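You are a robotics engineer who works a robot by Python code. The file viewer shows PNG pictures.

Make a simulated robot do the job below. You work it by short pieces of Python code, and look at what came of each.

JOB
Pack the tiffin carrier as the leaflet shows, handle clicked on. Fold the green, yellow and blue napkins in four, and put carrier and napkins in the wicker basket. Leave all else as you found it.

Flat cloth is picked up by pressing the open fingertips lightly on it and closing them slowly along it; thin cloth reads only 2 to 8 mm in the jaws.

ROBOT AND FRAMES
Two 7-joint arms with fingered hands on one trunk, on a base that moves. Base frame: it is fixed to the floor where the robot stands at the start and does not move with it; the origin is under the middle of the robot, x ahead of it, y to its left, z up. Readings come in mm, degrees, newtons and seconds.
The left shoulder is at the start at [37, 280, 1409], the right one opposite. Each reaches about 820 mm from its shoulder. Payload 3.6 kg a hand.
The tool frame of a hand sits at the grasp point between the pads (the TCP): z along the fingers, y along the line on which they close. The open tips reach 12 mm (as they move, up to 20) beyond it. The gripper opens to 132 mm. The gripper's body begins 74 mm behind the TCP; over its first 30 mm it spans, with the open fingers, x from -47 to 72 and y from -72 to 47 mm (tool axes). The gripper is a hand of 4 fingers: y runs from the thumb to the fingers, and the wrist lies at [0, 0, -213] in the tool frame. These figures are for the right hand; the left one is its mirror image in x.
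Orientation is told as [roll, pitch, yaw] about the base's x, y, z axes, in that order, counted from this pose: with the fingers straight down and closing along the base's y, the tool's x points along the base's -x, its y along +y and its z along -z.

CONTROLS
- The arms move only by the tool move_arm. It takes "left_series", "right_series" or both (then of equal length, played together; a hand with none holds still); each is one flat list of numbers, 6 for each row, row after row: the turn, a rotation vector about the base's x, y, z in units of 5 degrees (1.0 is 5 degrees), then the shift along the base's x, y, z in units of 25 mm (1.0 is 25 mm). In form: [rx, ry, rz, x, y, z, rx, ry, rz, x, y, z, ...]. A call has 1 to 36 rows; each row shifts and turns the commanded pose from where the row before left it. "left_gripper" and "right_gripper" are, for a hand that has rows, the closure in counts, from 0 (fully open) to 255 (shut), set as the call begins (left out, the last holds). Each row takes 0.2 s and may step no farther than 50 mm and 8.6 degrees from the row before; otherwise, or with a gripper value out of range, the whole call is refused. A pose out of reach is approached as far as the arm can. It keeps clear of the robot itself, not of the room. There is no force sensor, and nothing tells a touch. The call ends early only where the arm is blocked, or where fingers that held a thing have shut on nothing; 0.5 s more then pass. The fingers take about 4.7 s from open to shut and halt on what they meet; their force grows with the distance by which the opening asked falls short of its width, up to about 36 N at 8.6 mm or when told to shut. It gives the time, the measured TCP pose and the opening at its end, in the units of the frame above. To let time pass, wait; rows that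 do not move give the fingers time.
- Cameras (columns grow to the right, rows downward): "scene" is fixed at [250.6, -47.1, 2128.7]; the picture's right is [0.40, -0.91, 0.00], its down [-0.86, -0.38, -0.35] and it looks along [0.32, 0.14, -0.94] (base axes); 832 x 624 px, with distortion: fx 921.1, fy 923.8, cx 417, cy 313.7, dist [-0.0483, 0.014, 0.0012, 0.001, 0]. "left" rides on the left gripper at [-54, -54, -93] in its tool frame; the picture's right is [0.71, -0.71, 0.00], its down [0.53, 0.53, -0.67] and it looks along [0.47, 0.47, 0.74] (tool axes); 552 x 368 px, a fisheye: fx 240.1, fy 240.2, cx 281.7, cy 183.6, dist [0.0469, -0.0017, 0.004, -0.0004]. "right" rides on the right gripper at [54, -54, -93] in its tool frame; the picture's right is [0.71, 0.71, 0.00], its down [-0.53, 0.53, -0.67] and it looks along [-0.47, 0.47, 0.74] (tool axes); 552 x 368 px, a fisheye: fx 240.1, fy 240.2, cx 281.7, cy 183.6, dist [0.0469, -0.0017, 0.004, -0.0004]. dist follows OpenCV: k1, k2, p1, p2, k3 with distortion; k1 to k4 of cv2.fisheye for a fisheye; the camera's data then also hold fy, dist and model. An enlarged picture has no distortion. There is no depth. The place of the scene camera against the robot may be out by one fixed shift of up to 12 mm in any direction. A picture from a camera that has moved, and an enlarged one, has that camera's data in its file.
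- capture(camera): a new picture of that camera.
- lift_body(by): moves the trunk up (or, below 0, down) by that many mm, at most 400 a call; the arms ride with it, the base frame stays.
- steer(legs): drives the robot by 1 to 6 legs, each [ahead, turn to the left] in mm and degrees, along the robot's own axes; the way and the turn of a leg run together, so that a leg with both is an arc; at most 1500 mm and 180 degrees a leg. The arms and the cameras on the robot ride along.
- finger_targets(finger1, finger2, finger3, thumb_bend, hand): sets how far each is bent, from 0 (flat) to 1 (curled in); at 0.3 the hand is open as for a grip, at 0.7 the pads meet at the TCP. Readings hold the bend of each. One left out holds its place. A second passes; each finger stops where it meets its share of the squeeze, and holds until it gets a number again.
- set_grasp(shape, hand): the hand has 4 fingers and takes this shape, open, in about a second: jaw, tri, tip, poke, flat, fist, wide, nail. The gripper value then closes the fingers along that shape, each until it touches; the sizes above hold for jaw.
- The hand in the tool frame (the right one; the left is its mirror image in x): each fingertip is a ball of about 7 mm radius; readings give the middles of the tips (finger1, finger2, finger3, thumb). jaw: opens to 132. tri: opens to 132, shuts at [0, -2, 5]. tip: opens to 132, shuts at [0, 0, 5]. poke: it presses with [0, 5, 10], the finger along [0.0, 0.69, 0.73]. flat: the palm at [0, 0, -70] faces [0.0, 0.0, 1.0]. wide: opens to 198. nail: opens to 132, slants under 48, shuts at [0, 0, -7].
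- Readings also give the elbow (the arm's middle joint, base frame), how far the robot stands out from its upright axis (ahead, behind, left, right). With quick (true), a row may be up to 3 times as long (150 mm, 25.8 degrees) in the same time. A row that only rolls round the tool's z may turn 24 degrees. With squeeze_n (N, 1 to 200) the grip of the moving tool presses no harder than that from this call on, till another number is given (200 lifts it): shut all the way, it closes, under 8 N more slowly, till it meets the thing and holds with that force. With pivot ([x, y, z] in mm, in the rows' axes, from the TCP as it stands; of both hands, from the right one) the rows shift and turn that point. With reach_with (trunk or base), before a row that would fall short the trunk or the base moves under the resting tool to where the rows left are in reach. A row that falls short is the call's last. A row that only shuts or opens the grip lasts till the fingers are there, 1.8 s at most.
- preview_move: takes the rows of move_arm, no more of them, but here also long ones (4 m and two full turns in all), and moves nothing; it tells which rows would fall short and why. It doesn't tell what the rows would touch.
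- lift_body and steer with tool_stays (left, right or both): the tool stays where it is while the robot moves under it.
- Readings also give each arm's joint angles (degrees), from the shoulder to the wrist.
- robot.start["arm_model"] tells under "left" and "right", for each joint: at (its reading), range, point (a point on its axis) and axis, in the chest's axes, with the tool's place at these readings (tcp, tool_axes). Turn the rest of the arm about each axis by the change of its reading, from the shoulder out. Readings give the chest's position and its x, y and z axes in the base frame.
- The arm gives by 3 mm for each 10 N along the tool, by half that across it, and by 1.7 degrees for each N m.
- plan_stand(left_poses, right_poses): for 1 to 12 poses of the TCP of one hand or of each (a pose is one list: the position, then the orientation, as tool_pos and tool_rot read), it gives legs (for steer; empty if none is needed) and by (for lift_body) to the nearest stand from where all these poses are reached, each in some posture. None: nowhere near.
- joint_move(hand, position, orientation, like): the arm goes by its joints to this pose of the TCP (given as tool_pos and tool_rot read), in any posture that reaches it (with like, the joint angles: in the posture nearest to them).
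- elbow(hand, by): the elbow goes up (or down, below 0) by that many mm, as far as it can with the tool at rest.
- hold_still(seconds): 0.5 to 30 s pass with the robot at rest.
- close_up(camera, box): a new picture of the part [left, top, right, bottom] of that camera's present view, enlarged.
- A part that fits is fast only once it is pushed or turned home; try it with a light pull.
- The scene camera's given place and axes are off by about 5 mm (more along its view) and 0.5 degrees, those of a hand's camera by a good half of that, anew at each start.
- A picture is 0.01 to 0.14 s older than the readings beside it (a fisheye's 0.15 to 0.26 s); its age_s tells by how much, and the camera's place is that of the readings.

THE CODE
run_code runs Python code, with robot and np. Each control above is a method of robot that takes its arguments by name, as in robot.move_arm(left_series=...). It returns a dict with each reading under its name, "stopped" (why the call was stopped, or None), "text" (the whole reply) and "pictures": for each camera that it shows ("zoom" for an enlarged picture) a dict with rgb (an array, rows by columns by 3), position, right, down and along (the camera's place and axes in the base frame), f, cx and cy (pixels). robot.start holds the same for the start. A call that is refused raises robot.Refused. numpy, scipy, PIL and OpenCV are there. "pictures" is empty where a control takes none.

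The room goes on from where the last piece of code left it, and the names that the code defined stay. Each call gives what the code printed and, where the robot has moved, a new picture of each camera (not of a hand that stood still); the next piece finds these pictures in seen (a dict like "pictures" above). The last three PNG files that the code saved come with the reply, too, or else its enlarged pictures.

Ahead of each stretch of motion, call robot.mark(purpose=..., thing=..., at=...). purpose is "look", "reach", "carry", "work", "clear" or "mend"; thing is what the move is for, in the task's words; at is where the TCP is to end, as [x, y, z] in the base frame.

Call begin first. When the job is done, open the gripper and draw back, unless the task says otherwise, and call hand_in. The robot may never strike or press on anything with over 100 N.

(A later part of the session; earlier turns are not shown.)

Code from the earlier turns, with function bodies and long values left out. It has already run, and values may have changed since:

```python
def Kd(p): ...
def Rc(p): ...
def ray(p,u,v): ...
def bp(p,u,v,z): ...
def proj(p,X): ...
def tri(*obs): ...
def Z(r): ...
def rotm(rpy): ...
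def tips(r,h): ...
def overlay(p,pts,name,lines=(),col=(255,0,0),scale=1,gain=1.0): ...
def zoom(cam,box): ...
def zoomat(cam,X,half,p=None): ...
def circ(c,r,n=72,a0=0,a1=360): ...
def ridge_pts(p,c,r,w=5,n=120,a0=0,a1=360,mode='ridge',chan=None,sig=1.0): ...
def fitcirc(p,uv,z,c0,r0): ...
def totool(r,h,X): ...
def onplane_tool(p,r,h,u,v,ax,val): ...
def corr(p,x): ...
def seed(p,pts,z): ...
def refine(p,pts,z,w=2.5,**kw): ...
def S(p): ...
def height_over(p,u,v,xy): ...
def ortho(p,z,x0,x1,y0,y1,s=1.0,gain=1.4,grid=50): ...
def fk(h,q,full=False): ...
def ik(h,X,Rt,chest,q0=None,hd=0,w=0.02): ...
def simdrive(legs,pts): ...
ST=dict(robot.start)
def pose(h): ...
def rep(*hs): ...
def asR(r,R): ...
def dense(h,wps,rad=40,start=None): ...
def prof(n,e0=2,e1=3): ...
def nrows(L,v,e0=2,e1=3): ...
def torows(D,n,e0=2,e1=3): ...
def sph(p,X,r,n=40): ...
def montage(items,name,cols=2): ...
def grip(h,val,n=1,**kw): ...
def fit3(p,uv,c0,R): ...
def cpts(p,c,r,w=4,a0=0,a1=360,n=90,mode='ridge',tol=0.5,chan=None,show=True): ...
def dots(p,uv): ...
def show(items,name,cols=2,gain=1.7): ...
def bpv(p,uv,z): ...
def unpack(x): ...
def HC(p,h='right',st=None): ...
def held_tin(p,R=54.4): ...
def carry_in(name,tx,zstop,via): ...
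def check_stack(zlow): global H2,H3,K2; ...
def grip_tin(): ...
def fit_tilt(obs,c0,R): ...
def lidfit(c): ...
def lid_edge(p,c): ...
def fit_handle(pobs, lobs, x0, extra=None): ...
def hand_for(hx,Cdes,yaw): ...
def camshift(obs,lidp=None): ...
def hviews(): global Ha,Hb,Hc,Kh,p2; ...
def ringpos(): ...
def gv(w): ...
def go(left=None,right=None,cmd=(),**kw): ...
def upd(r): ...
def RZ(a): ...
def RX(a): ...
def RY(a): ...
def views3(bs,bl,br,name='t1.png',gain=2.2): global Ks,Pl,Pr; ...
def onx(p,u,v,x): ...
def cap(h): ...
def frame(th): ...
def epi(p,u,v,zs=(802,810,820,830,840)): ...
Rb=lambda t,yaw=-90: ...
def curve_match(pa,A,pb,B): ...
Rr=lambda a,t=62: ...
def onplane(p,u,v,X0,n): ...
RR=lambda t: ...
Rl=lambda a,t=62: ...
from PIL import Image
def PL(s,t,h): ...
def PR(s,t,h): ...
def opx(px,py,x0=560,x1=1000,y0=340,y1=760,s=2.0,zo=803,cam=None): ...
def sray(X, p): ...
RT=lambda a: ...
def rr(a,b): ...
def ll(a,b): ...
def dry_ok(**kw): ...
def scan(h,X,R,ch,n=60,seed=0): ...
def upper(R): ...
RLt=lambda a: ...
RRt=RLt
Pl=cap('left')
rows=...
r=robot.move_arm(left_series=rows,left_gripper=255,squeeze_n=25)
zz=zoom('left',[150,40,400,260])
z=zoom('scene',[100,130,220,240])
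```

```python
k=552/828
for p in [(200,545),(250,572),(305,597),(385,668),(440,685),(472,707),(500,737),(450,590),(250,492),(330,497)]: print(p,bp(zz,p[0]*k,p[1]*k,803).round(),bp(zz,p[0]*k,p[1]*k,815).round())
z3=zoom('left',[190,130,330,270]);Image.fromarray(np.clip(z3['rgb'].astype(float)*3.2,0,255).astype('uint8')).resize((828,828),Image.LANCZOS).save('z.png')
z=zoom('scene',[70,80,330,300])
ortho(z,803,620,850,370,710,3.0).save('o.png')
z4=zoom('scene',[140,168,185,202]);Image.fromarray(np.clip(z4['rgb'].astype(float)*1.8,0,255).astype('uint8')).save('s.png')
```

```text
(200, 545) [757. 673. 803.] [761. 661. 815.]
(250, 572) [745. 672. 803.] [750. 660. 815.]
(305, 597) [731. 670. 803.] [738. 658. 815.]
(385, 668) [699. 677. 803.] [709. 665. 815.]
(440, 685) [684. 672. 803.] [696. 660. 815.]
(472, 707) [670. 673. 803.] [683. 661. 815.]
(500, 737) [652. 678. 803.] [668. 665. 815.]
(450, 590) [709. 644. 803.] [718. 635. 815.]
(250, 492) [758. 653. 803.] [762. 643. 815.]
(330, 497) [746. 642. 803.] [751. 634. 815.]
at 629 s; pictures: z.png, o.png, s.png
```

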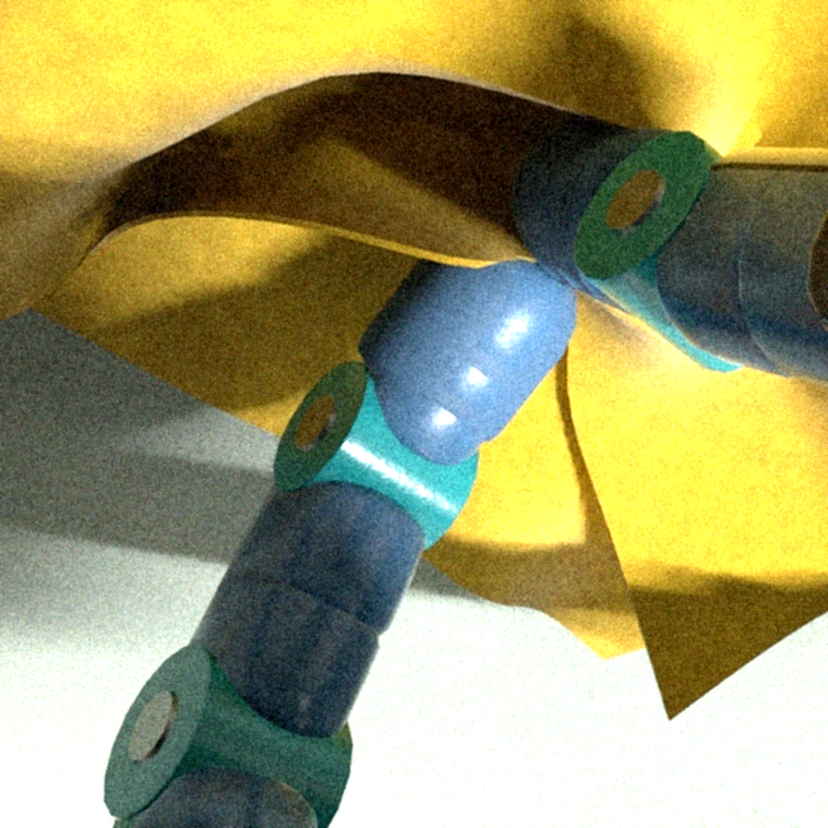

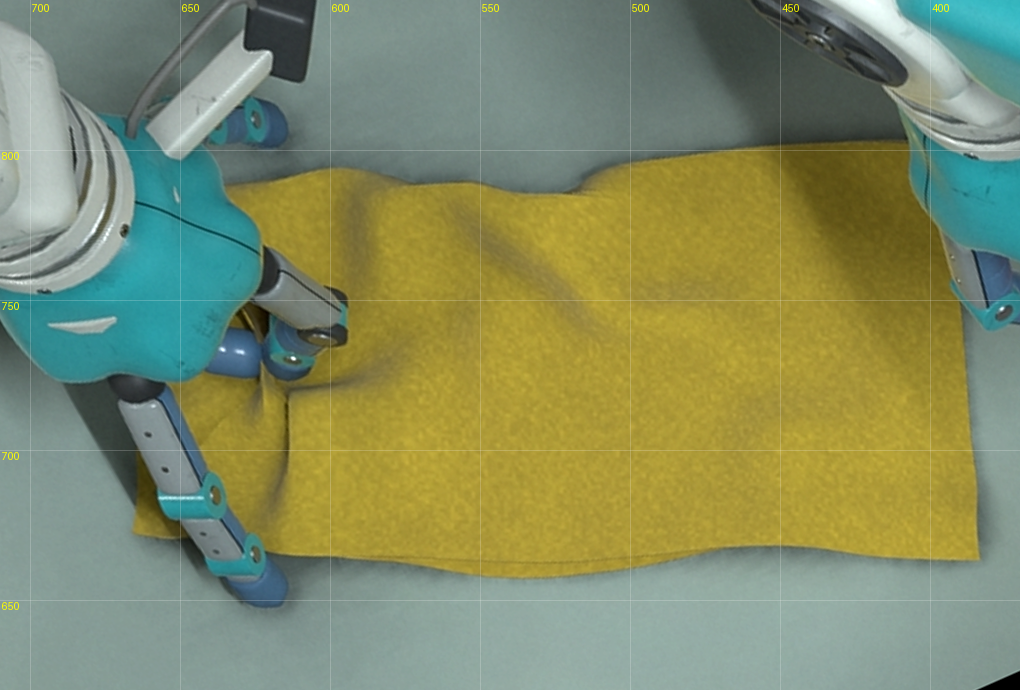

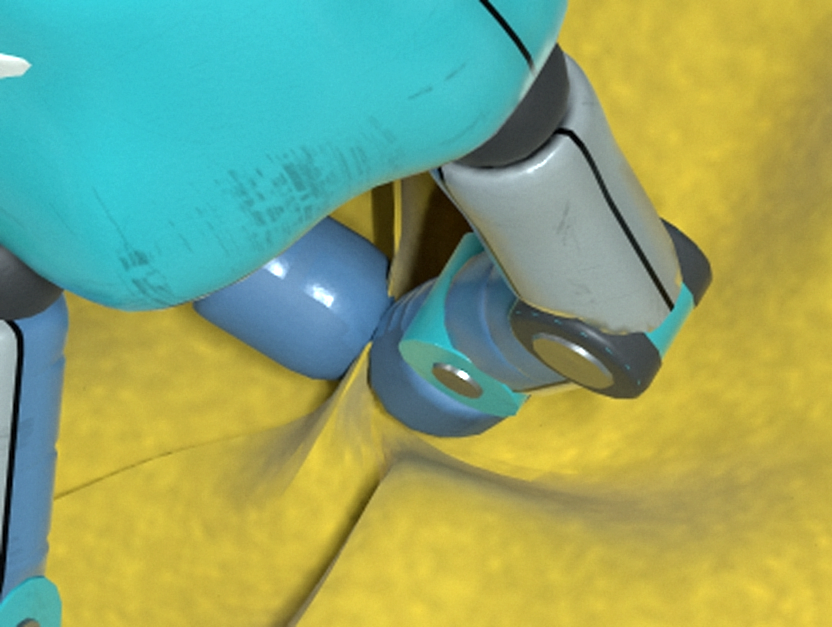

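```python
robot.mark(purpose='mend',thing='yellow napkin',at=[735,643,822])
r=go(left=[((735,626,821),None),((735,645,822),RZ(0)@RX(-3))],v=8,squeeze_n=25);rep('left')
r=grip('left',gv(38),n=1);rep('left');print(tips(ST,'left'))
Pl=cap('left')
ortho(Pl,803,660,800,600,700,6.0,gain=2.0,grid=10).save('o2.png')
zz=zoom('left',[150,40,400,260]);Image.fromarray(np.clip(zz['rgb'].astype(float)*2.2,0,255).astype('uint8')).resize((828,828),Image.LANCZOS).save('z.png')
z=zoom('scene',[70,80,330,300])
ortho(z,803,620,850,370,710,3.0).save('o.png')
```

```text
STOPPED: stopped in row 21 (left hand): the arm was blocked; the commanded pose is now the measured one
left [736.6, 626.1, 838.2] [-0.6, -21.7, -0.2] w 10.3 tip q [94.3, 40.5, -95.8, 117.8, -115.9, 70.8, 13.7] elb [653.9, 896.0, 1149.0]
t 633.4 base [304.6, 533.3, -0.1] chest [315.4, 533.1, 1096.5]
left [737.0, 626.0, 839.5] [-0.7, -23.4, 0.0] w 37.9 tip q [94.2, 40.4, -96.1, 118.7, -118.2, 71.4, 15.5] elb [653.9, 896.0, 1149.0]
t 634.7 base [304.6, 533.3, -0.1] chest [314.8, 533.0, 1097.1]
[[820.4 626.3 883.8]
 [738.6 651.8 835.2]
 [644.7 626.1 810. ]
 [738.2 600.2 835. ]]
at 635 s; pictures: scene, left, o2.png, z.png, o.png
```

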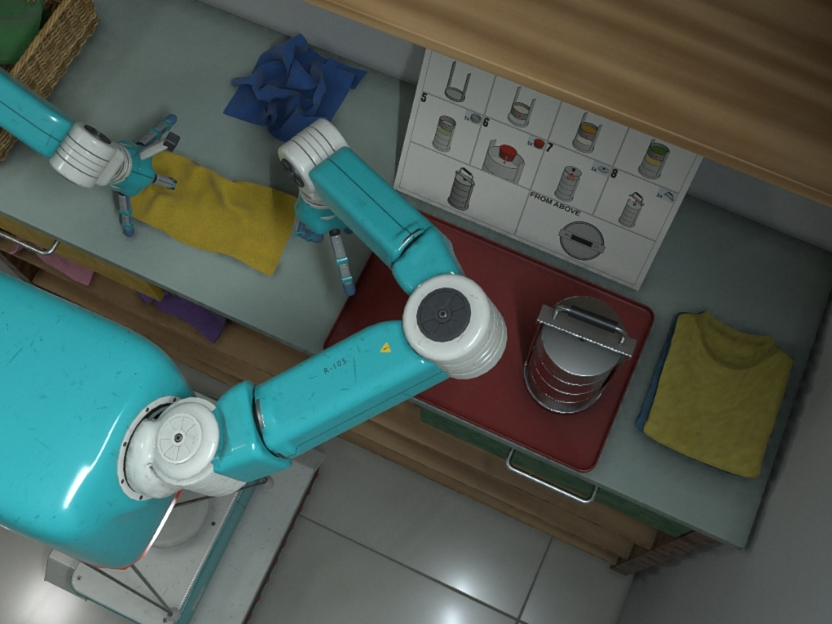

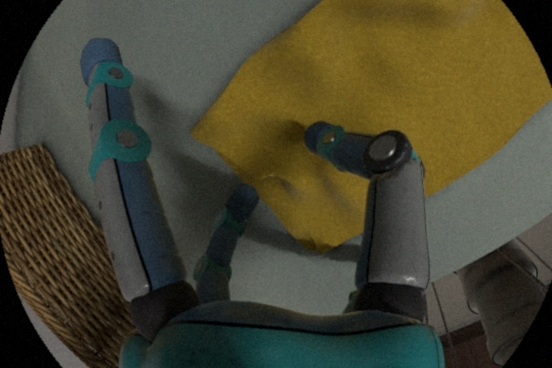

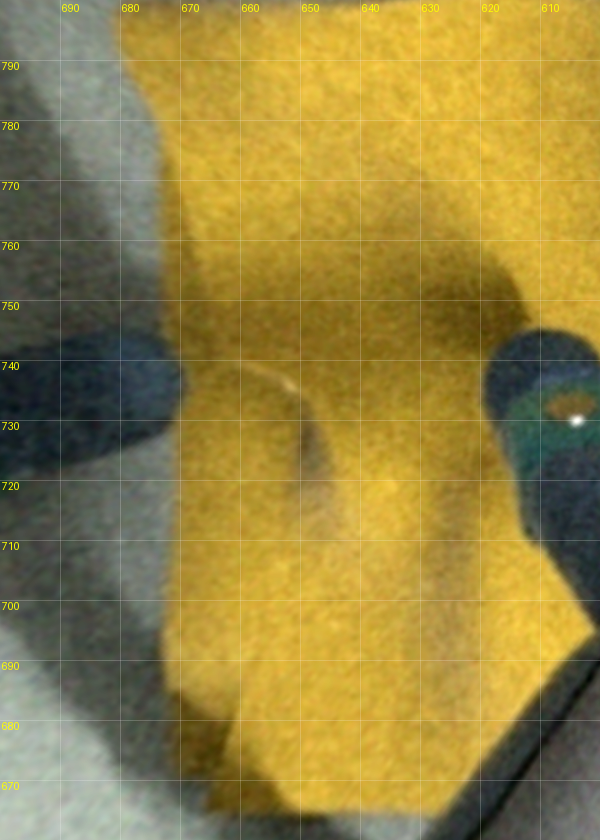

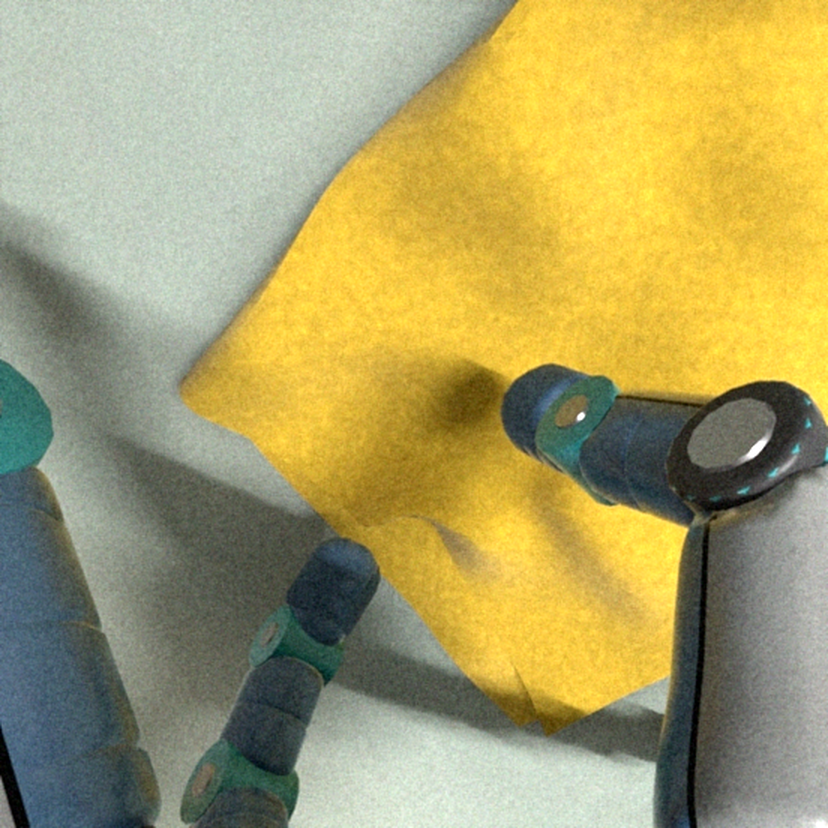

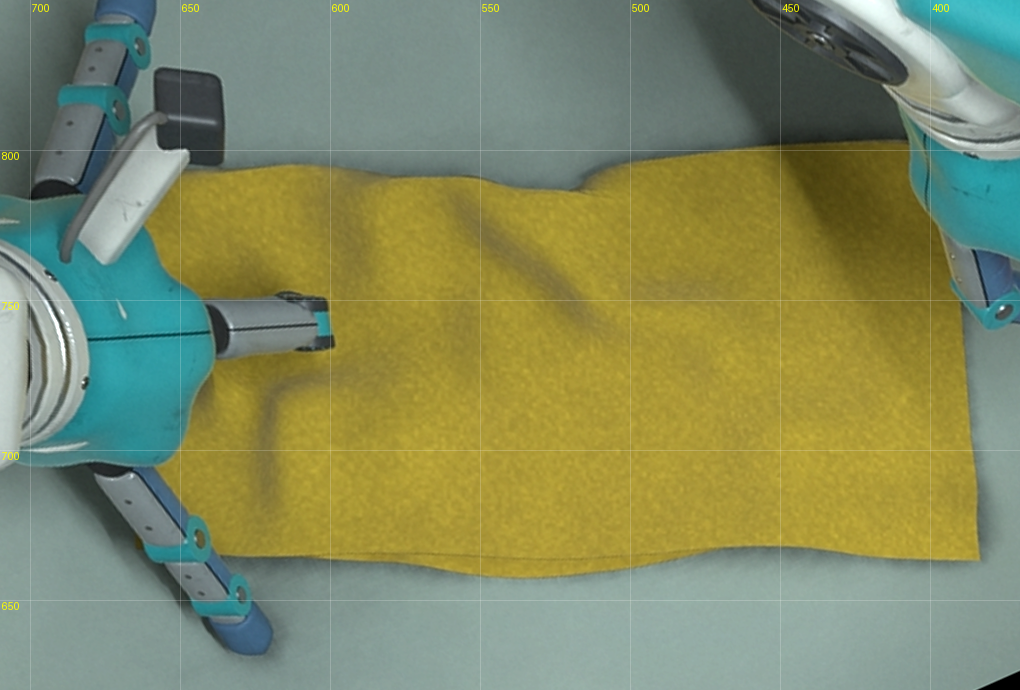

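```python
RT=lambda a,yaw=0:RZ(yaw)@RX(a)@rotm([0,0,0])
_go=go
def go(left=None,right=None,cmd=(),**kw):
    for W in (left,right):
        for w in (W or []):
            if w[1] is not None and np.shape(w[1])==(3,3): assert w[1][2,2]<0.2,'fingers would point up'
    return _go(left=left,right=right,cmd=cmd,**kw)
robot.mark(purpose='mend',thing='yellow napkin',at=[737,643,824])
r=go(left=[((737,632,843),rotm([-1,-10,0])),((737,643,825),RT(-3))],v=14,rad=10);rep('left');print(tips(ST,'left'))
Pl=cap('left')
ortho(Pl,803,660,800,600,700,6.0,gain=2.0,grid=10).save('o2.png')
zz=zoom('left',[190,100,360,240]);Image.fromarray(np.clip(zz['rgb'].astype(float)*2.2,0,255).astype('uint8')).resize((828,828),Image.LANCZOS).save('z.png')
z=zoom('scene',[110,150,190,220])
ortho(z,803,660,800,600,700,6.0,grid=10).save('o.png')
```

```text
Traceback (most recent call last):
  File "code81", line 9, in go
    try: r=_go(left=left,right=right,**kw)
           ~~~^^^^^^^^^^^^^^^^^^^^^^^^^^^^
  File "code81", line 9, in go
    try: r=_go(left=left,right=right,**kw)
           ~~~^^^^^^^^^^^^^^^^^^^^^^^^^^^^
  File "code81", line 9, in go
    try: r=_go(left=left,right=right,**kw)
           ~~~^^^^^^^^^^^^^^^^^^^^^^^^^^^^
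RecursionError: maximum recursion depth exceeded
at 635 s; pictures: none, as the robot has not moved
```

```python
import gc,types,dis
fs=[f for f in gc.get_objects() if isinstance(f,types.FunctionType) and f.__name__=='go']
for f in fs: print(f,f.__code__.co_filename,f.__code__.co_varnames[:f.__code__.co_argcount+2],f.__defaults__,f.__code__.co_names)
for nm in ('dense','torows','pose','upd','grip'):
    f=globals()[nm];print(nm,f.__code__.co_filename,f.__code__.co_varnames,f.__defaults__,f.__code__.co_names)
```

```text
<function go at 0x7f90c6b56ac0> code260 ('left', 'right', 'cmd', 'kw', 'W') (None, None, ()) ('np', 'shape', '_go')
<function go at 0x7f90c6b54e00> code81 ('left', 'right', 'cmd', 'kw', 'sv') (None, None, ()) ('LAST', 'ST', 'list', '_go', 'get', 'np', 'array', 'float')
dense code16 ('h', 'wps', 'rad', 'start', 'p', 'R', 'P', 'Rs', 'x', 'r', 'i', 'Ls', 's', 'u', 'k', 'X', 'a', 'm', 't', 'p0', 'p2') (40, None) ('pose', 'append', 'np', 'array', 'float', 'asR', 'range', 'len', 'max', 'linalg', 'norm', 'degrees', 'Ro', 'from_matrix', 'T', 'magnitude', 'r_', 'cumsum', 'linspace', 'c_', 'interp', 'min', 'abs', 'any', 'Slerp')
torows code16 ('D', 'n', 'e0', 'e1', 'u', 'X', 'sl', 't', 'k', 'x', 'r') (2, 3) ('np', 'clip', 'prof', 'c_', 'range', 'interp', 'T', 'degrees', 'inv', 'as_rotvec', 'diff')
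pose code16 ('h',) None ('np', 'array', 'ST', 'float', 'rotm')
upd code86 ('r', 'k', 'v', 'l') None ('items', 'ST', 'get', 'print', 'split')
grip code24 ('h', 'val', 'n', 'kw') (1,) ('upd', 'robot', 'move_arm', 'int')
at 635 s; pictures: none, as the robot has not moved
```

```python
from scipy.spatial.transform import Rotation as Rot, Slerp
CMD={}
def _toR(r):
    r=np.array(r,float);return r if r.shape==(3,3) else rotm(r)
def plan_rows(W,v=18,rad=25,cmd=(),kdeg=4.6):
    hs=list(W);N=max(len(W[h]) for h in hs);P={};Q={}
    for h in hs:
        X,R=CMD[h] if h in cmd else pose(h)
        P[h]=[np.array(X,float)];Q[h]=[R]
        for p,r in W[h]:
            P[h].append(np.array(p,float));Q[h].append(Q[h][-1] if r is None else _toR(r))
            assert Q[h][-1][2,2]<0.2,'fingers would point up'
    assert all(len(W[h])==N for h in hs)
    w=[max(1e-3,max(max(np.linalg.norm(P[h][i+1]-P[h][i]),kdeg*np.degrees(Rot.from_matrix(Q[h][i+1]@Q[h][i].T).magnitude())) for h in hs)) for i in range(N)]
    S_=np.r_[0,np.cumsum(w)];Lt=S_[-1]
    n=max(2,int(np.ceil(Lt/v+(2 if Lt>2.5*v else 1))))
    sp=np.minimum(1,np.minimum((np.arange(n)+1)/2.5,(n-np.arange(n))/3.));s=np.r_[0,np.cumsum(sp)];s=s/s[-1]*Lt
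    rows={}
    for h in hs:
        A=np.array(P[h]);sl=Slerp(S_,Rot.from_matrix(np.array(Q[h])));Xs=[];Rs=[]
        for si in s:
            e=min(rad*.7,si,Lt-si);ss=np.clip(si+np.linspace(-e,e,9),0,Lt)
            Xs.append(np.array([np.interp(ss,S_,A[:,j]).mean() for j in range(3)]));Rs.append(sl(ss).mean())
        rows[h]=np.array([np.r_[np.degrees((Rs[i+1]*Rs[i].inv()).as_rotvec())/5,(Xs[i+1]-Xs[i])/25] for i in range(n)])
    return rows,{h:(P[h][-1],Q[h][-1]) for h in hs}
def go(left=None,right=None,cmd=(),v=18,rad=25,lg=None,rg=None,dry=False,hold=0,**kw):
    W={h:w for h,w in (('left',left),('right',right)) if w}
    rows,end=plan_rows(W,v,rad,cmd)
    n=len(next(iter(rows.values())))
    if hold: rows={h:np.r_[a,np.zeros((hold,6))] for h,a in rows.items()};n+=hold
    if dry:
        m=int(np.ceil(n/36));pr={}
        for h,a in rows.items():
            b=[]
            for i in range(0,n,m):
                c=a[i:i+m];Rr0=Rot.identity()
                for x in c: Rr0=Rot.from_rotvec(np.radians(x[:3]*5))*Rr0
                b+=list(np.degrees(Rr0.as_rotvec())/5)+list(c[:,3:].sum(0))
            pr[h+'_series']=[float(x) for x in b]
        r=robot.preview_move(**pr);print('\n'.join(l for l in r['text'].split('\n') if 'reach' in l or 'short' in l or 'fingertips at' in l)[:900],n);return r
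    for i in range(0,n,36):
        a={h+'_series':[float(x) for x in rows[h][i:i+36].ravel()] for h in rows}
        if i==0:
            if lg is not None: a['left_gripper']=int(lg)
            if rg is not None: a['right_gripper']=int(rg)
        r=robot.move_arm(**a,**kw);upd(r)
        if r['stopped'] or 'out of reach' in r['text']: print('ENDED EARLY',r['stopped']);break
    CMD.update(end);return r
def rawrows(h,rows,**kw):
    r=robot.move_arm(**{h+'_series':[float(x) for x in np.ravel(rows)]},**kw);upd(r)
    if h in CMD: CMD[h]=(CMD[h][0]+np.reshape(rows,(-1,6))[:,3:].sum(0)*25,CMD[h][1])
    return r
L=[((737,632,843),rotm([-1,-10,0])),((737,643,825),RT(-3))]
rows,end=plan_rows({'left':L},14,10);print(rows['left'].round(2));
X,R=pose('left')
for x in rows['left']: X=X+x[3:]*25;R=Rot.from_rotvec(np.radians(x[:3]*5)).as_matrix()@R
print(X,np.abs(R-RT(-3)).max())
print(dry_ok(left=L,v=14,rad=10))
```

```text
[[-0.   0.2 -0.   0.   0.   0. ]
 [-0.   0.5 -0.   0.   0.   0. ]
 [-0.   0.6 -0.   0.   0.1  0. ]
 [-0.   0.6 -0.   0.   0.1  0. ]
 [-0.   0.6 -0.   0.   0.1  0. ]
 [-0.1  0.6 -0.   0.   0.1 -0.1]
 [-0.1  0.6 -0.   0.   0.1 -0.2]
 [-0.1  0.6 -0.   0.   0.1 -0.2]
 [-0.1  0.4 -0.   0.   0.1 -0.1]
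 [-0.   0.2 -0.   0.   0.  -0.1]]
[737. 643. 825.] 5.551115123125783e-16
every row is in reach
left fingertips at the last pose, as now bent (base frame): [[831.0, 643.0, 832.0], [737.0, 669.0, 819.0], [640.0, 643.0, 835.0], [737.0, 617.0, 821.0]] 10

True
at 635 s; pictures: scene
```

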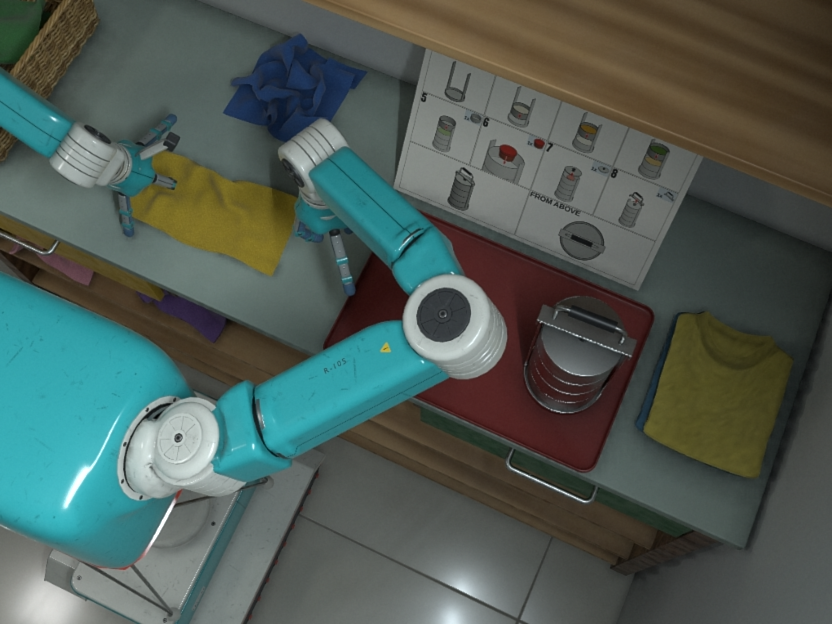

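```python
robot.mark(purpose='mend',thing='yellow napkin',at=[737,643,825])
r=go(left=L,v=14,rad=10);rep('left');print(tips(ST,'left'))
Pl=cap('left')
ortho(Pl,803,660,800,600,700,6.0,gain=2.0,grid=10).save('o2.png')
zz=zoom('left',[190,100,360,240]);Image.fromarray(np.clip(zz['rgb'].astype(float)*2.2,0,255).astype('uint8')).resize((828,828),Image.LANCZOS).save('z.png')
z=zoom('scene',[110,150,190,220])
ortho(z,803,660,800,600,700,6.0,grid=10).save('o.png')
```

```text
left [736.5, 643.3, 824.6] [-3.2, 0.3, -0.1] w 37.9 tip q [89.4, 43.0, -90.9, 103.1, -88.7, 68.5, -12.9] elb [649.0, 916.1, 1130.1]
t 637.2 base [304.6, 533.3, -0.1] chest [314.8, 533.0, 1097.1]
[[829.2 643.5 831.3]
 [736.3 668.9 818.9]
 [640.2 644.  834.7]
 [735.7 617.4 821.1]]
at 637 s; pictures: scene, left, o2.png, z.png, o.png
```

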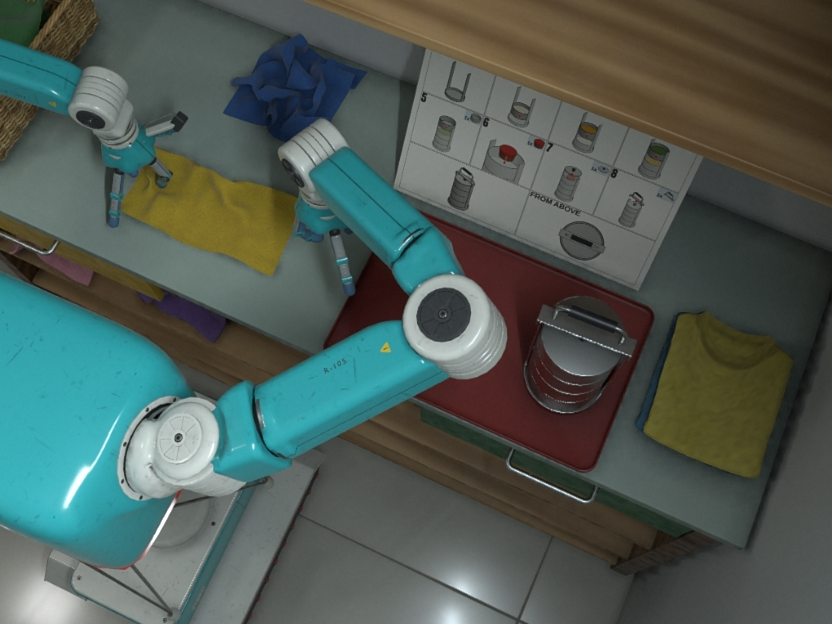

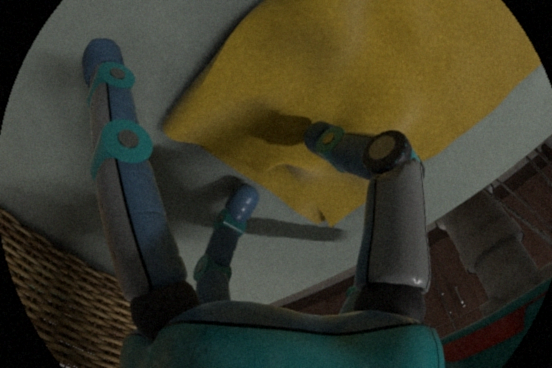

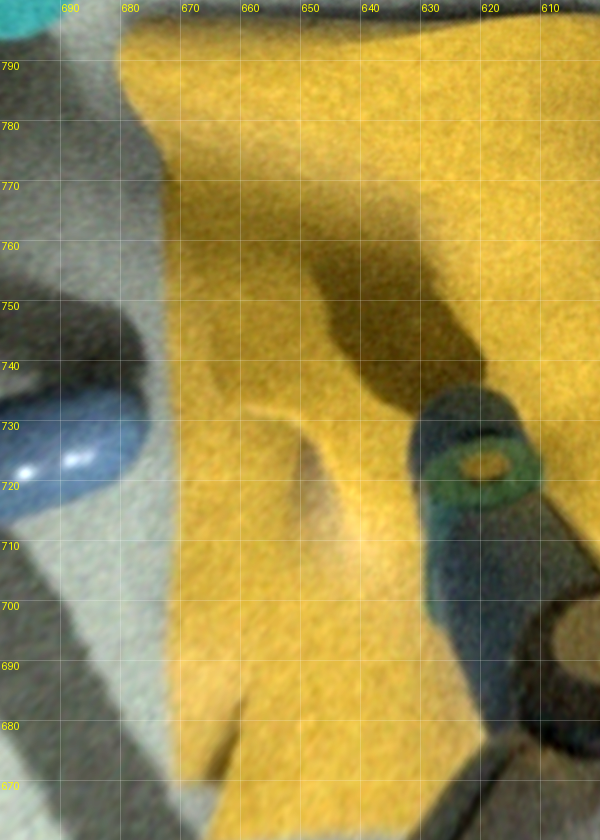

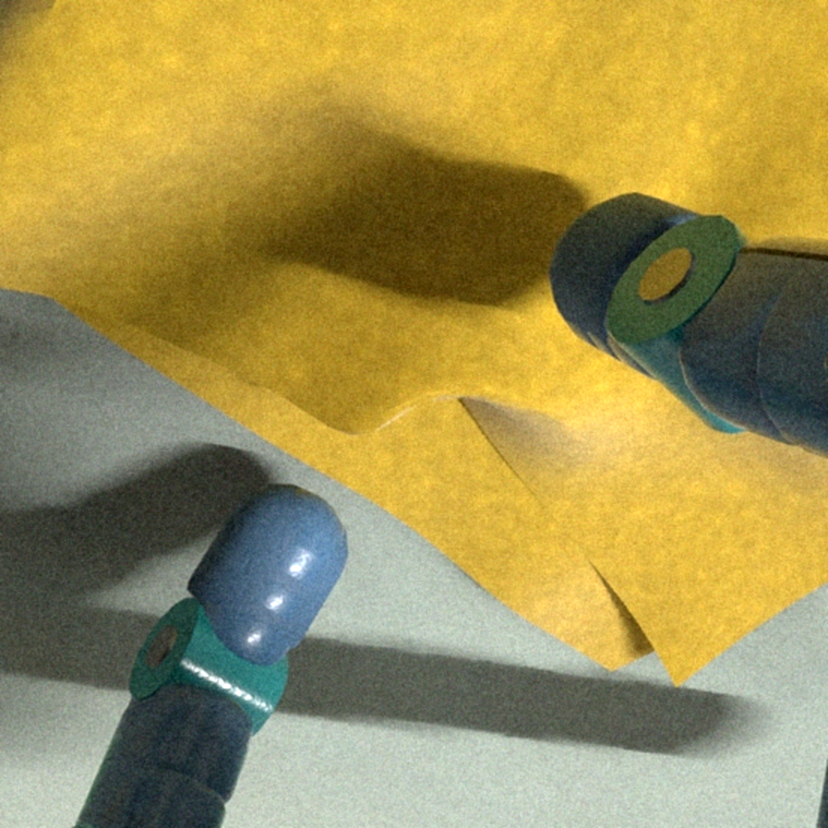

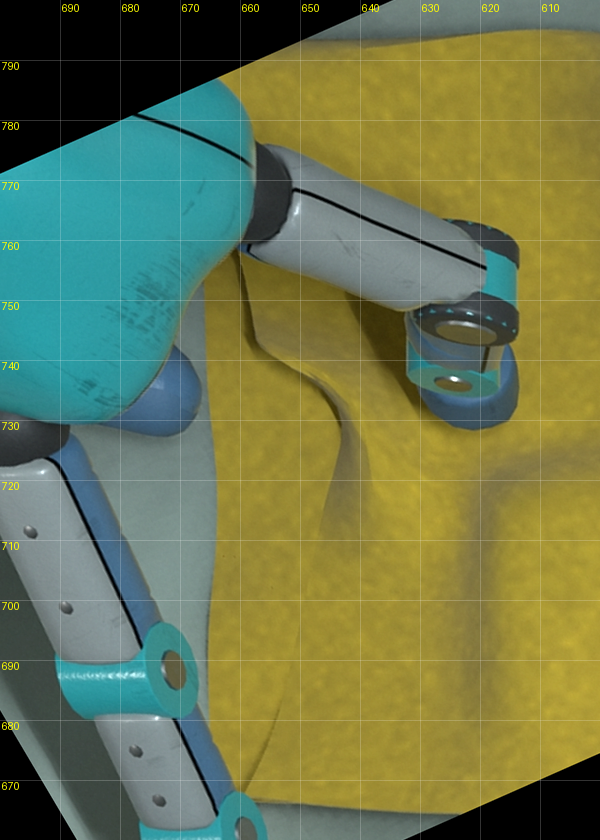

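```python
robot.mark(purpose='work',thing='yellow napkin',at=[731,622,813])
r=go(left=[((731.5,641,812.3),RT(-2.5))],v=6,squeeze_n=25);rep('left');print(tips(ST,'left'))
r=rawrows('left',[[0,0,0,0,-3.4/25,0]]*3,left_gripper=gv(18),squeeze_n=25);rep('left');print(r['stopped'],tips(ST,'left'))
zz=zoom('left',[190,100,360,240]);Image.fromarray(np.clip(zz['rgb'].astype(float)*2.2,0,255).astype('uint8')).resize((828,828),Image.LANCZOS).save('z.png')
z=zoom('scene',[120,155,190,210]);Image.fromarray(np.clip(z['rgb'].astype(float)*1.6,0,255).astype('uint8')).save('s.png')
```

```text
left [733.5, 641.3, 816.2] [-2.1, -0.4, 0.0] w 38.4 tip q [89.2, 41.8, -91.9, 103.4, -90.7, 68.5, -10.9] elb [650.9, 909.8, 1126.9]
t 638.5 base [304.6, 533.3, -0.1] chest [314.6, 533.0, 1097.1]
[[826.1 641.6 824. ]
 [733.8 665.2 811.1]
 [637.  641.7 825.1]
 [732.8 615.4 812.2]]
left [732.0, 630.7, 812.2] [-2.3, -0.1, 0.1] w 21.8 tip q [89.1, 40.0, -91.8, 102.3, -90.7, 68.4, -10.2] elb [653.8, 900.9, 1122.9]
t 639.6 base [304.6, 533.3, -0.1] chest [314.9, 533.1, 1097.0]
None [[820.6 630.8 814.5]
 [731.8 634.7 814.2]
 [639.3 631.1 817.9]
 [731.7 622.7 812.1]]
at 640 s; pictures: scene, left, z.png, s.png
```

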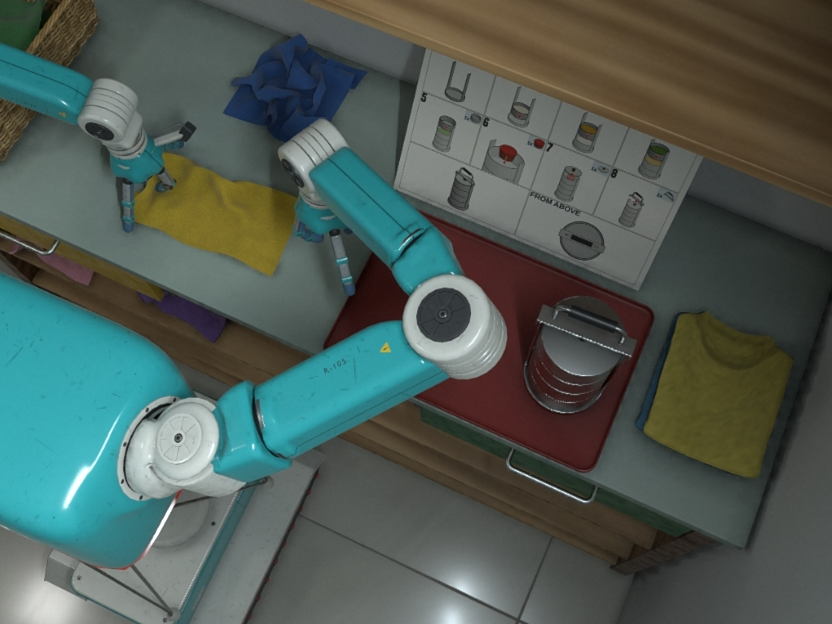

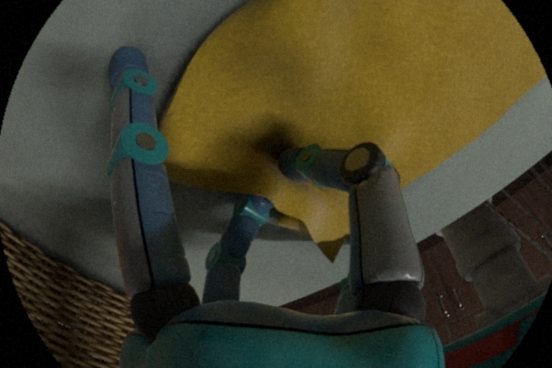

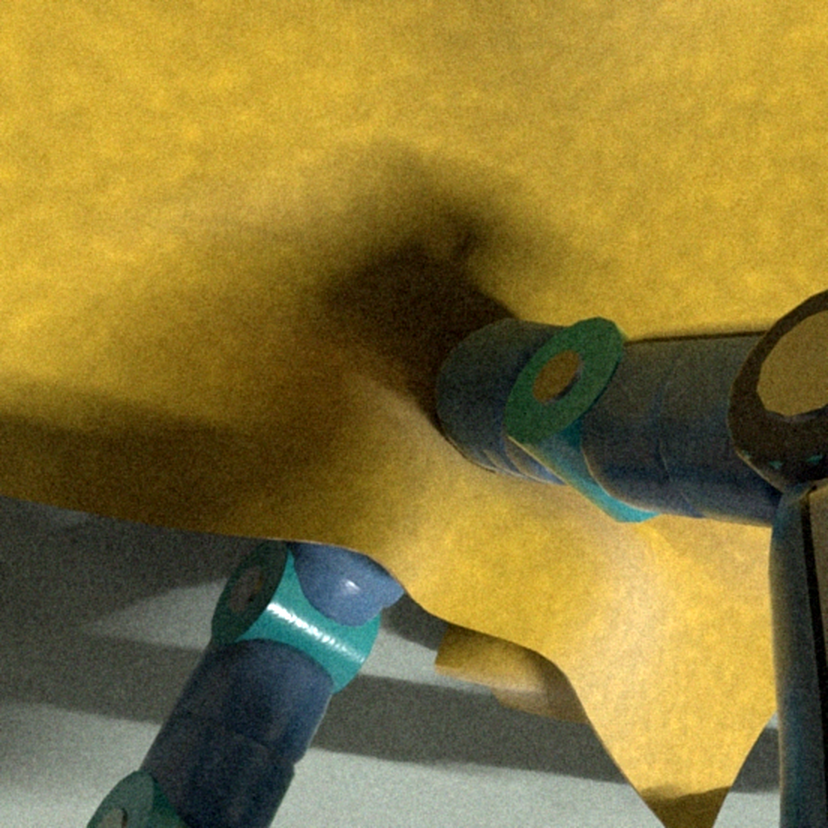

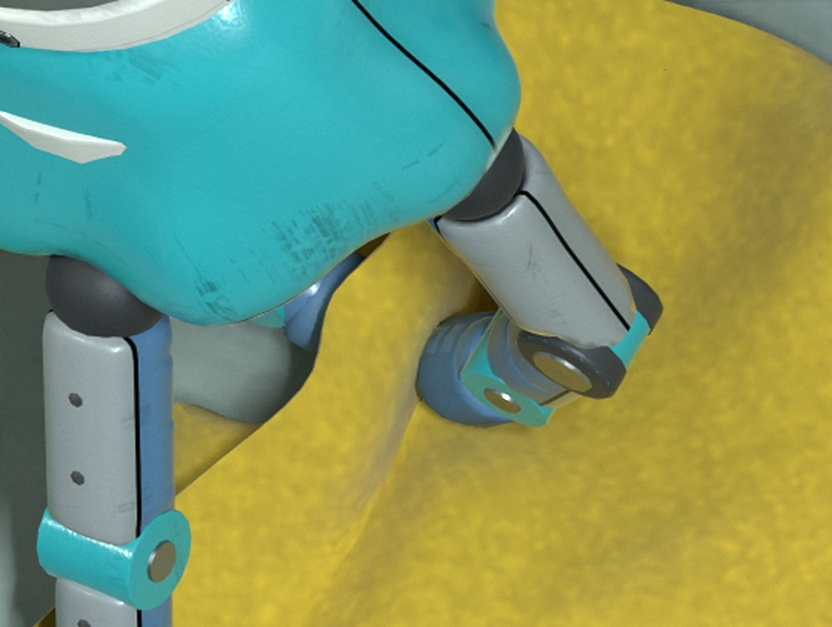

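```python
r=rawrows('left',[[0,0,0,0,0,0]],left_gripper=255,squeeze_n=25);rep('left');print(r['stopped'],tips(ST,'left'))
robot.mark(purpose='work',thing='yellow napkin',at=[732,585,878])
r=go(left=[((732,626,835),None),((732,610,860),RT(0)),((732,585,878),RT(3))],v=12,rad=20,cmd=('left',),squeeze_n=25)
rep('left');print(r['stopped'],tips(ST,'left'))
z=zoom('scene',[70,80,330,300])
ortho(z,803,620,850,370,710,3.0).save('o.png')
zz=zoom('left',[110,10,410,280]);Image.fromarray(np.clip(zz['rgb'].astype(float)*2.2,0,255).astype('uint8')).resize((828,828),Image.LANCZOS).save('z.png')
```

```text
left [732.3, 630.5, 813.6] [-2.4, -0.2, 0.1] w 9.1 tip q [89.1, 40.1, -91.7, 102.3, -90.7, 68.4, -10.2] elb [653.9, 901.8, 1122.9]
t 641.4 base [304.6, 533.3, -0.1] chest [314.7, 533.0, 1097.1]
None [[816.7 630.8 813.8]
 [732.6 634.9 811.5]
 [647.4 630.9 814.6]
 [732.1 622.7 811.8]]
left [732.5, 585.3, 878.2] [3.2, -0.4, 0.1] w 9.1 tip q [98.6, 32.2, -89.1, 96.3, -82.5, 77.8, -7.8] elb [662.0, 846.0, 1163.8]
t 643.6 base [304.6, 533.3, -0.1] chest [314.5, 532.9, 1097.8]
None [[808.2 585.8 874.3]
 [732.8 589.9 876.6]
 [656.4 585.4 873.6]
 [732.3 577.7 875.7]]
at 644 s; pictures: scene, left, o.png, z.png
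```

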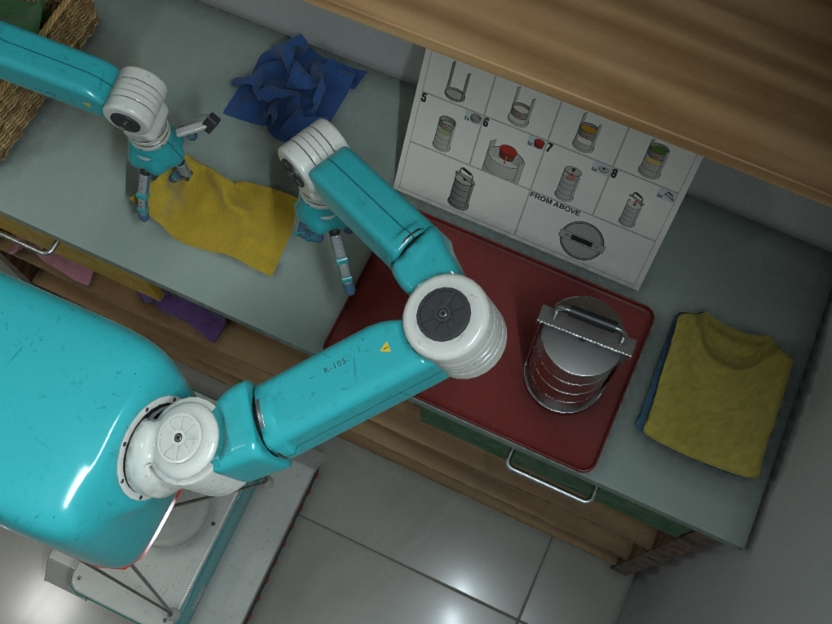

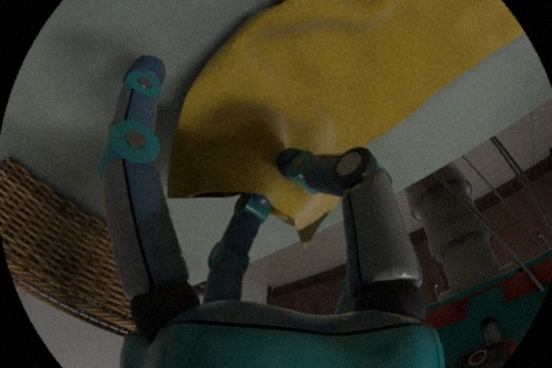

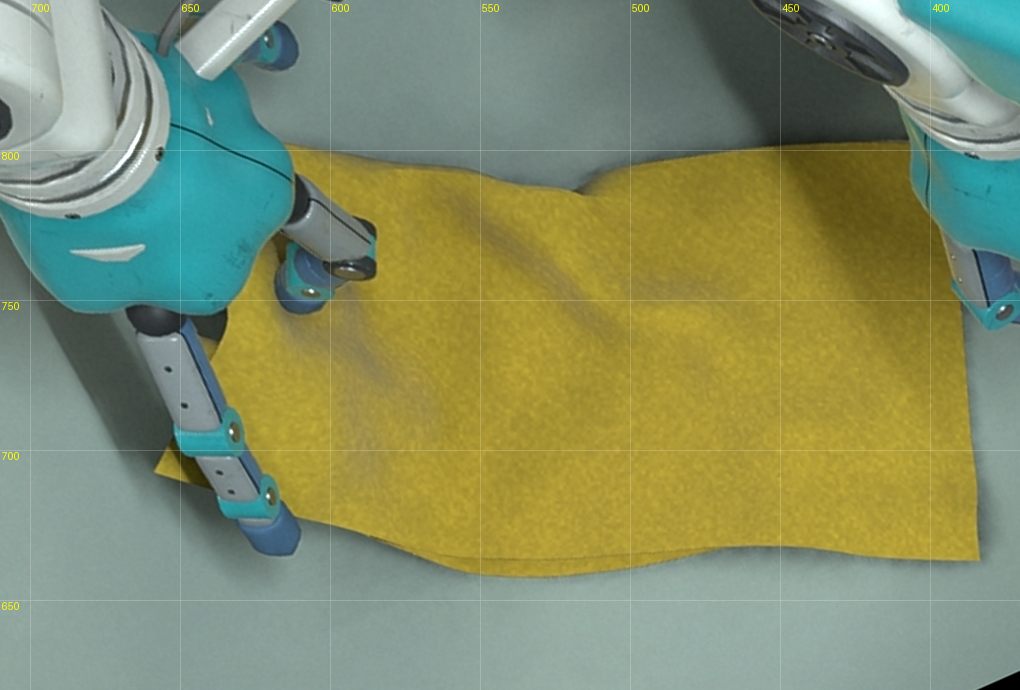

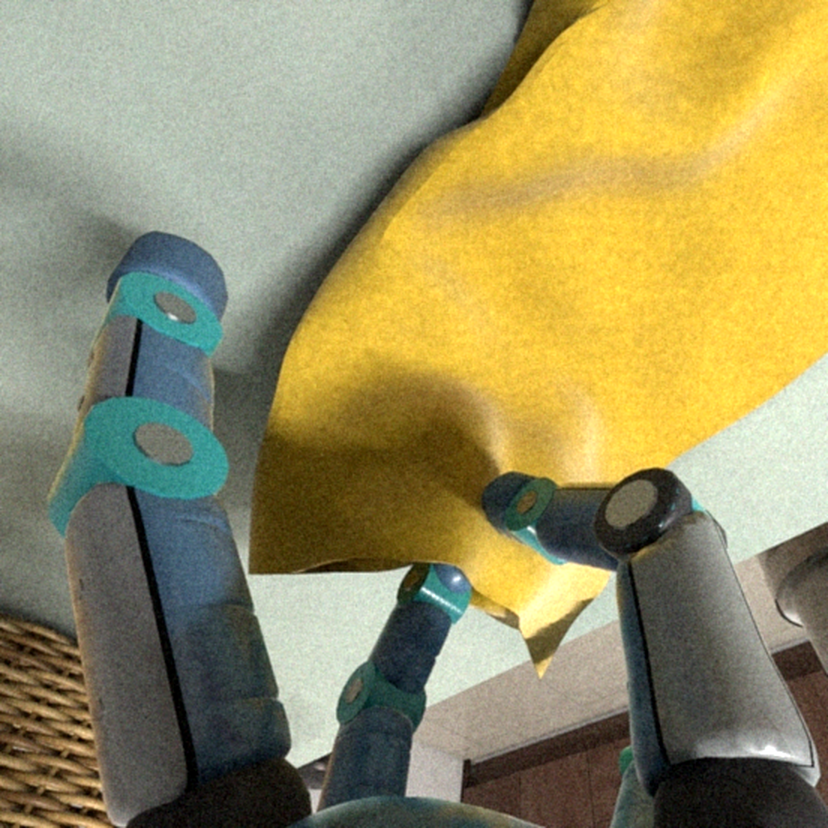

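```python
robot.mark(purpose='carry',thing='yellow napkin',at=[715,600,1100])
L=[((731,560,930),RT(2)),((724,550,1010),RT(0)),((715,570,1095),RT(0,10))]
if dry_ok(left=L,v=18,rad=40):
    r=go(left=L,v=18,rad=40,squeeze_n=25);rep('left');print(r['stopped'],tips(ST,'left'))
    z=zoom('scene',[60,70,300,290]);Image.fromarray(np.clip(z['rgb'].astype(float)*1.6,0,255).astype('uint8')).save('s.png')
    zz=zoom('left',[140,0,440,300]);Image.fromarray(np.clip(zz['rgb'].astype(float)*2.2,0,255).astype('uint8')).resize((828,828),Image.LANCZOS).save('z.png')
    Pr=cap('right');Image.fromarray(np.clip(Pr['rgb'].astype(float)*2.0,0,255).astype('uint8')).resize((1104,736),Image.LANCZOS).save('r.png')
```

```text
every row is in reach
left fingertips at the last pose, as now bent (base frame): [[790.0, 583.0, 1091.0], [714.0, 574.0, 1093.0], [640.0, 556.0, 1091.0], [716.0, 563.0, 1092.0]] 15

left [715.5, 570.2, 1095.3] [-0.2, 0.2, 10.1] w 9.1 tip q [115.9, 37.5, -74.7, 88.7, -63.0, 95.5, -2.0] elb [629.0, 844.0, 1267.9]
t 647.2 base [304.6, 533.3, -0.1] chest [314.6, 533.0, 1097.8]
None [[ 790.   583.6 1090.6]
 [ 715.   574.7 1093.4]
 [ 640.6  556.8 1091.5]
 [ 716.6  562.6 1093.2]]
at 648 s; pictures: scene, left, s.png, z.png, r.png
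```

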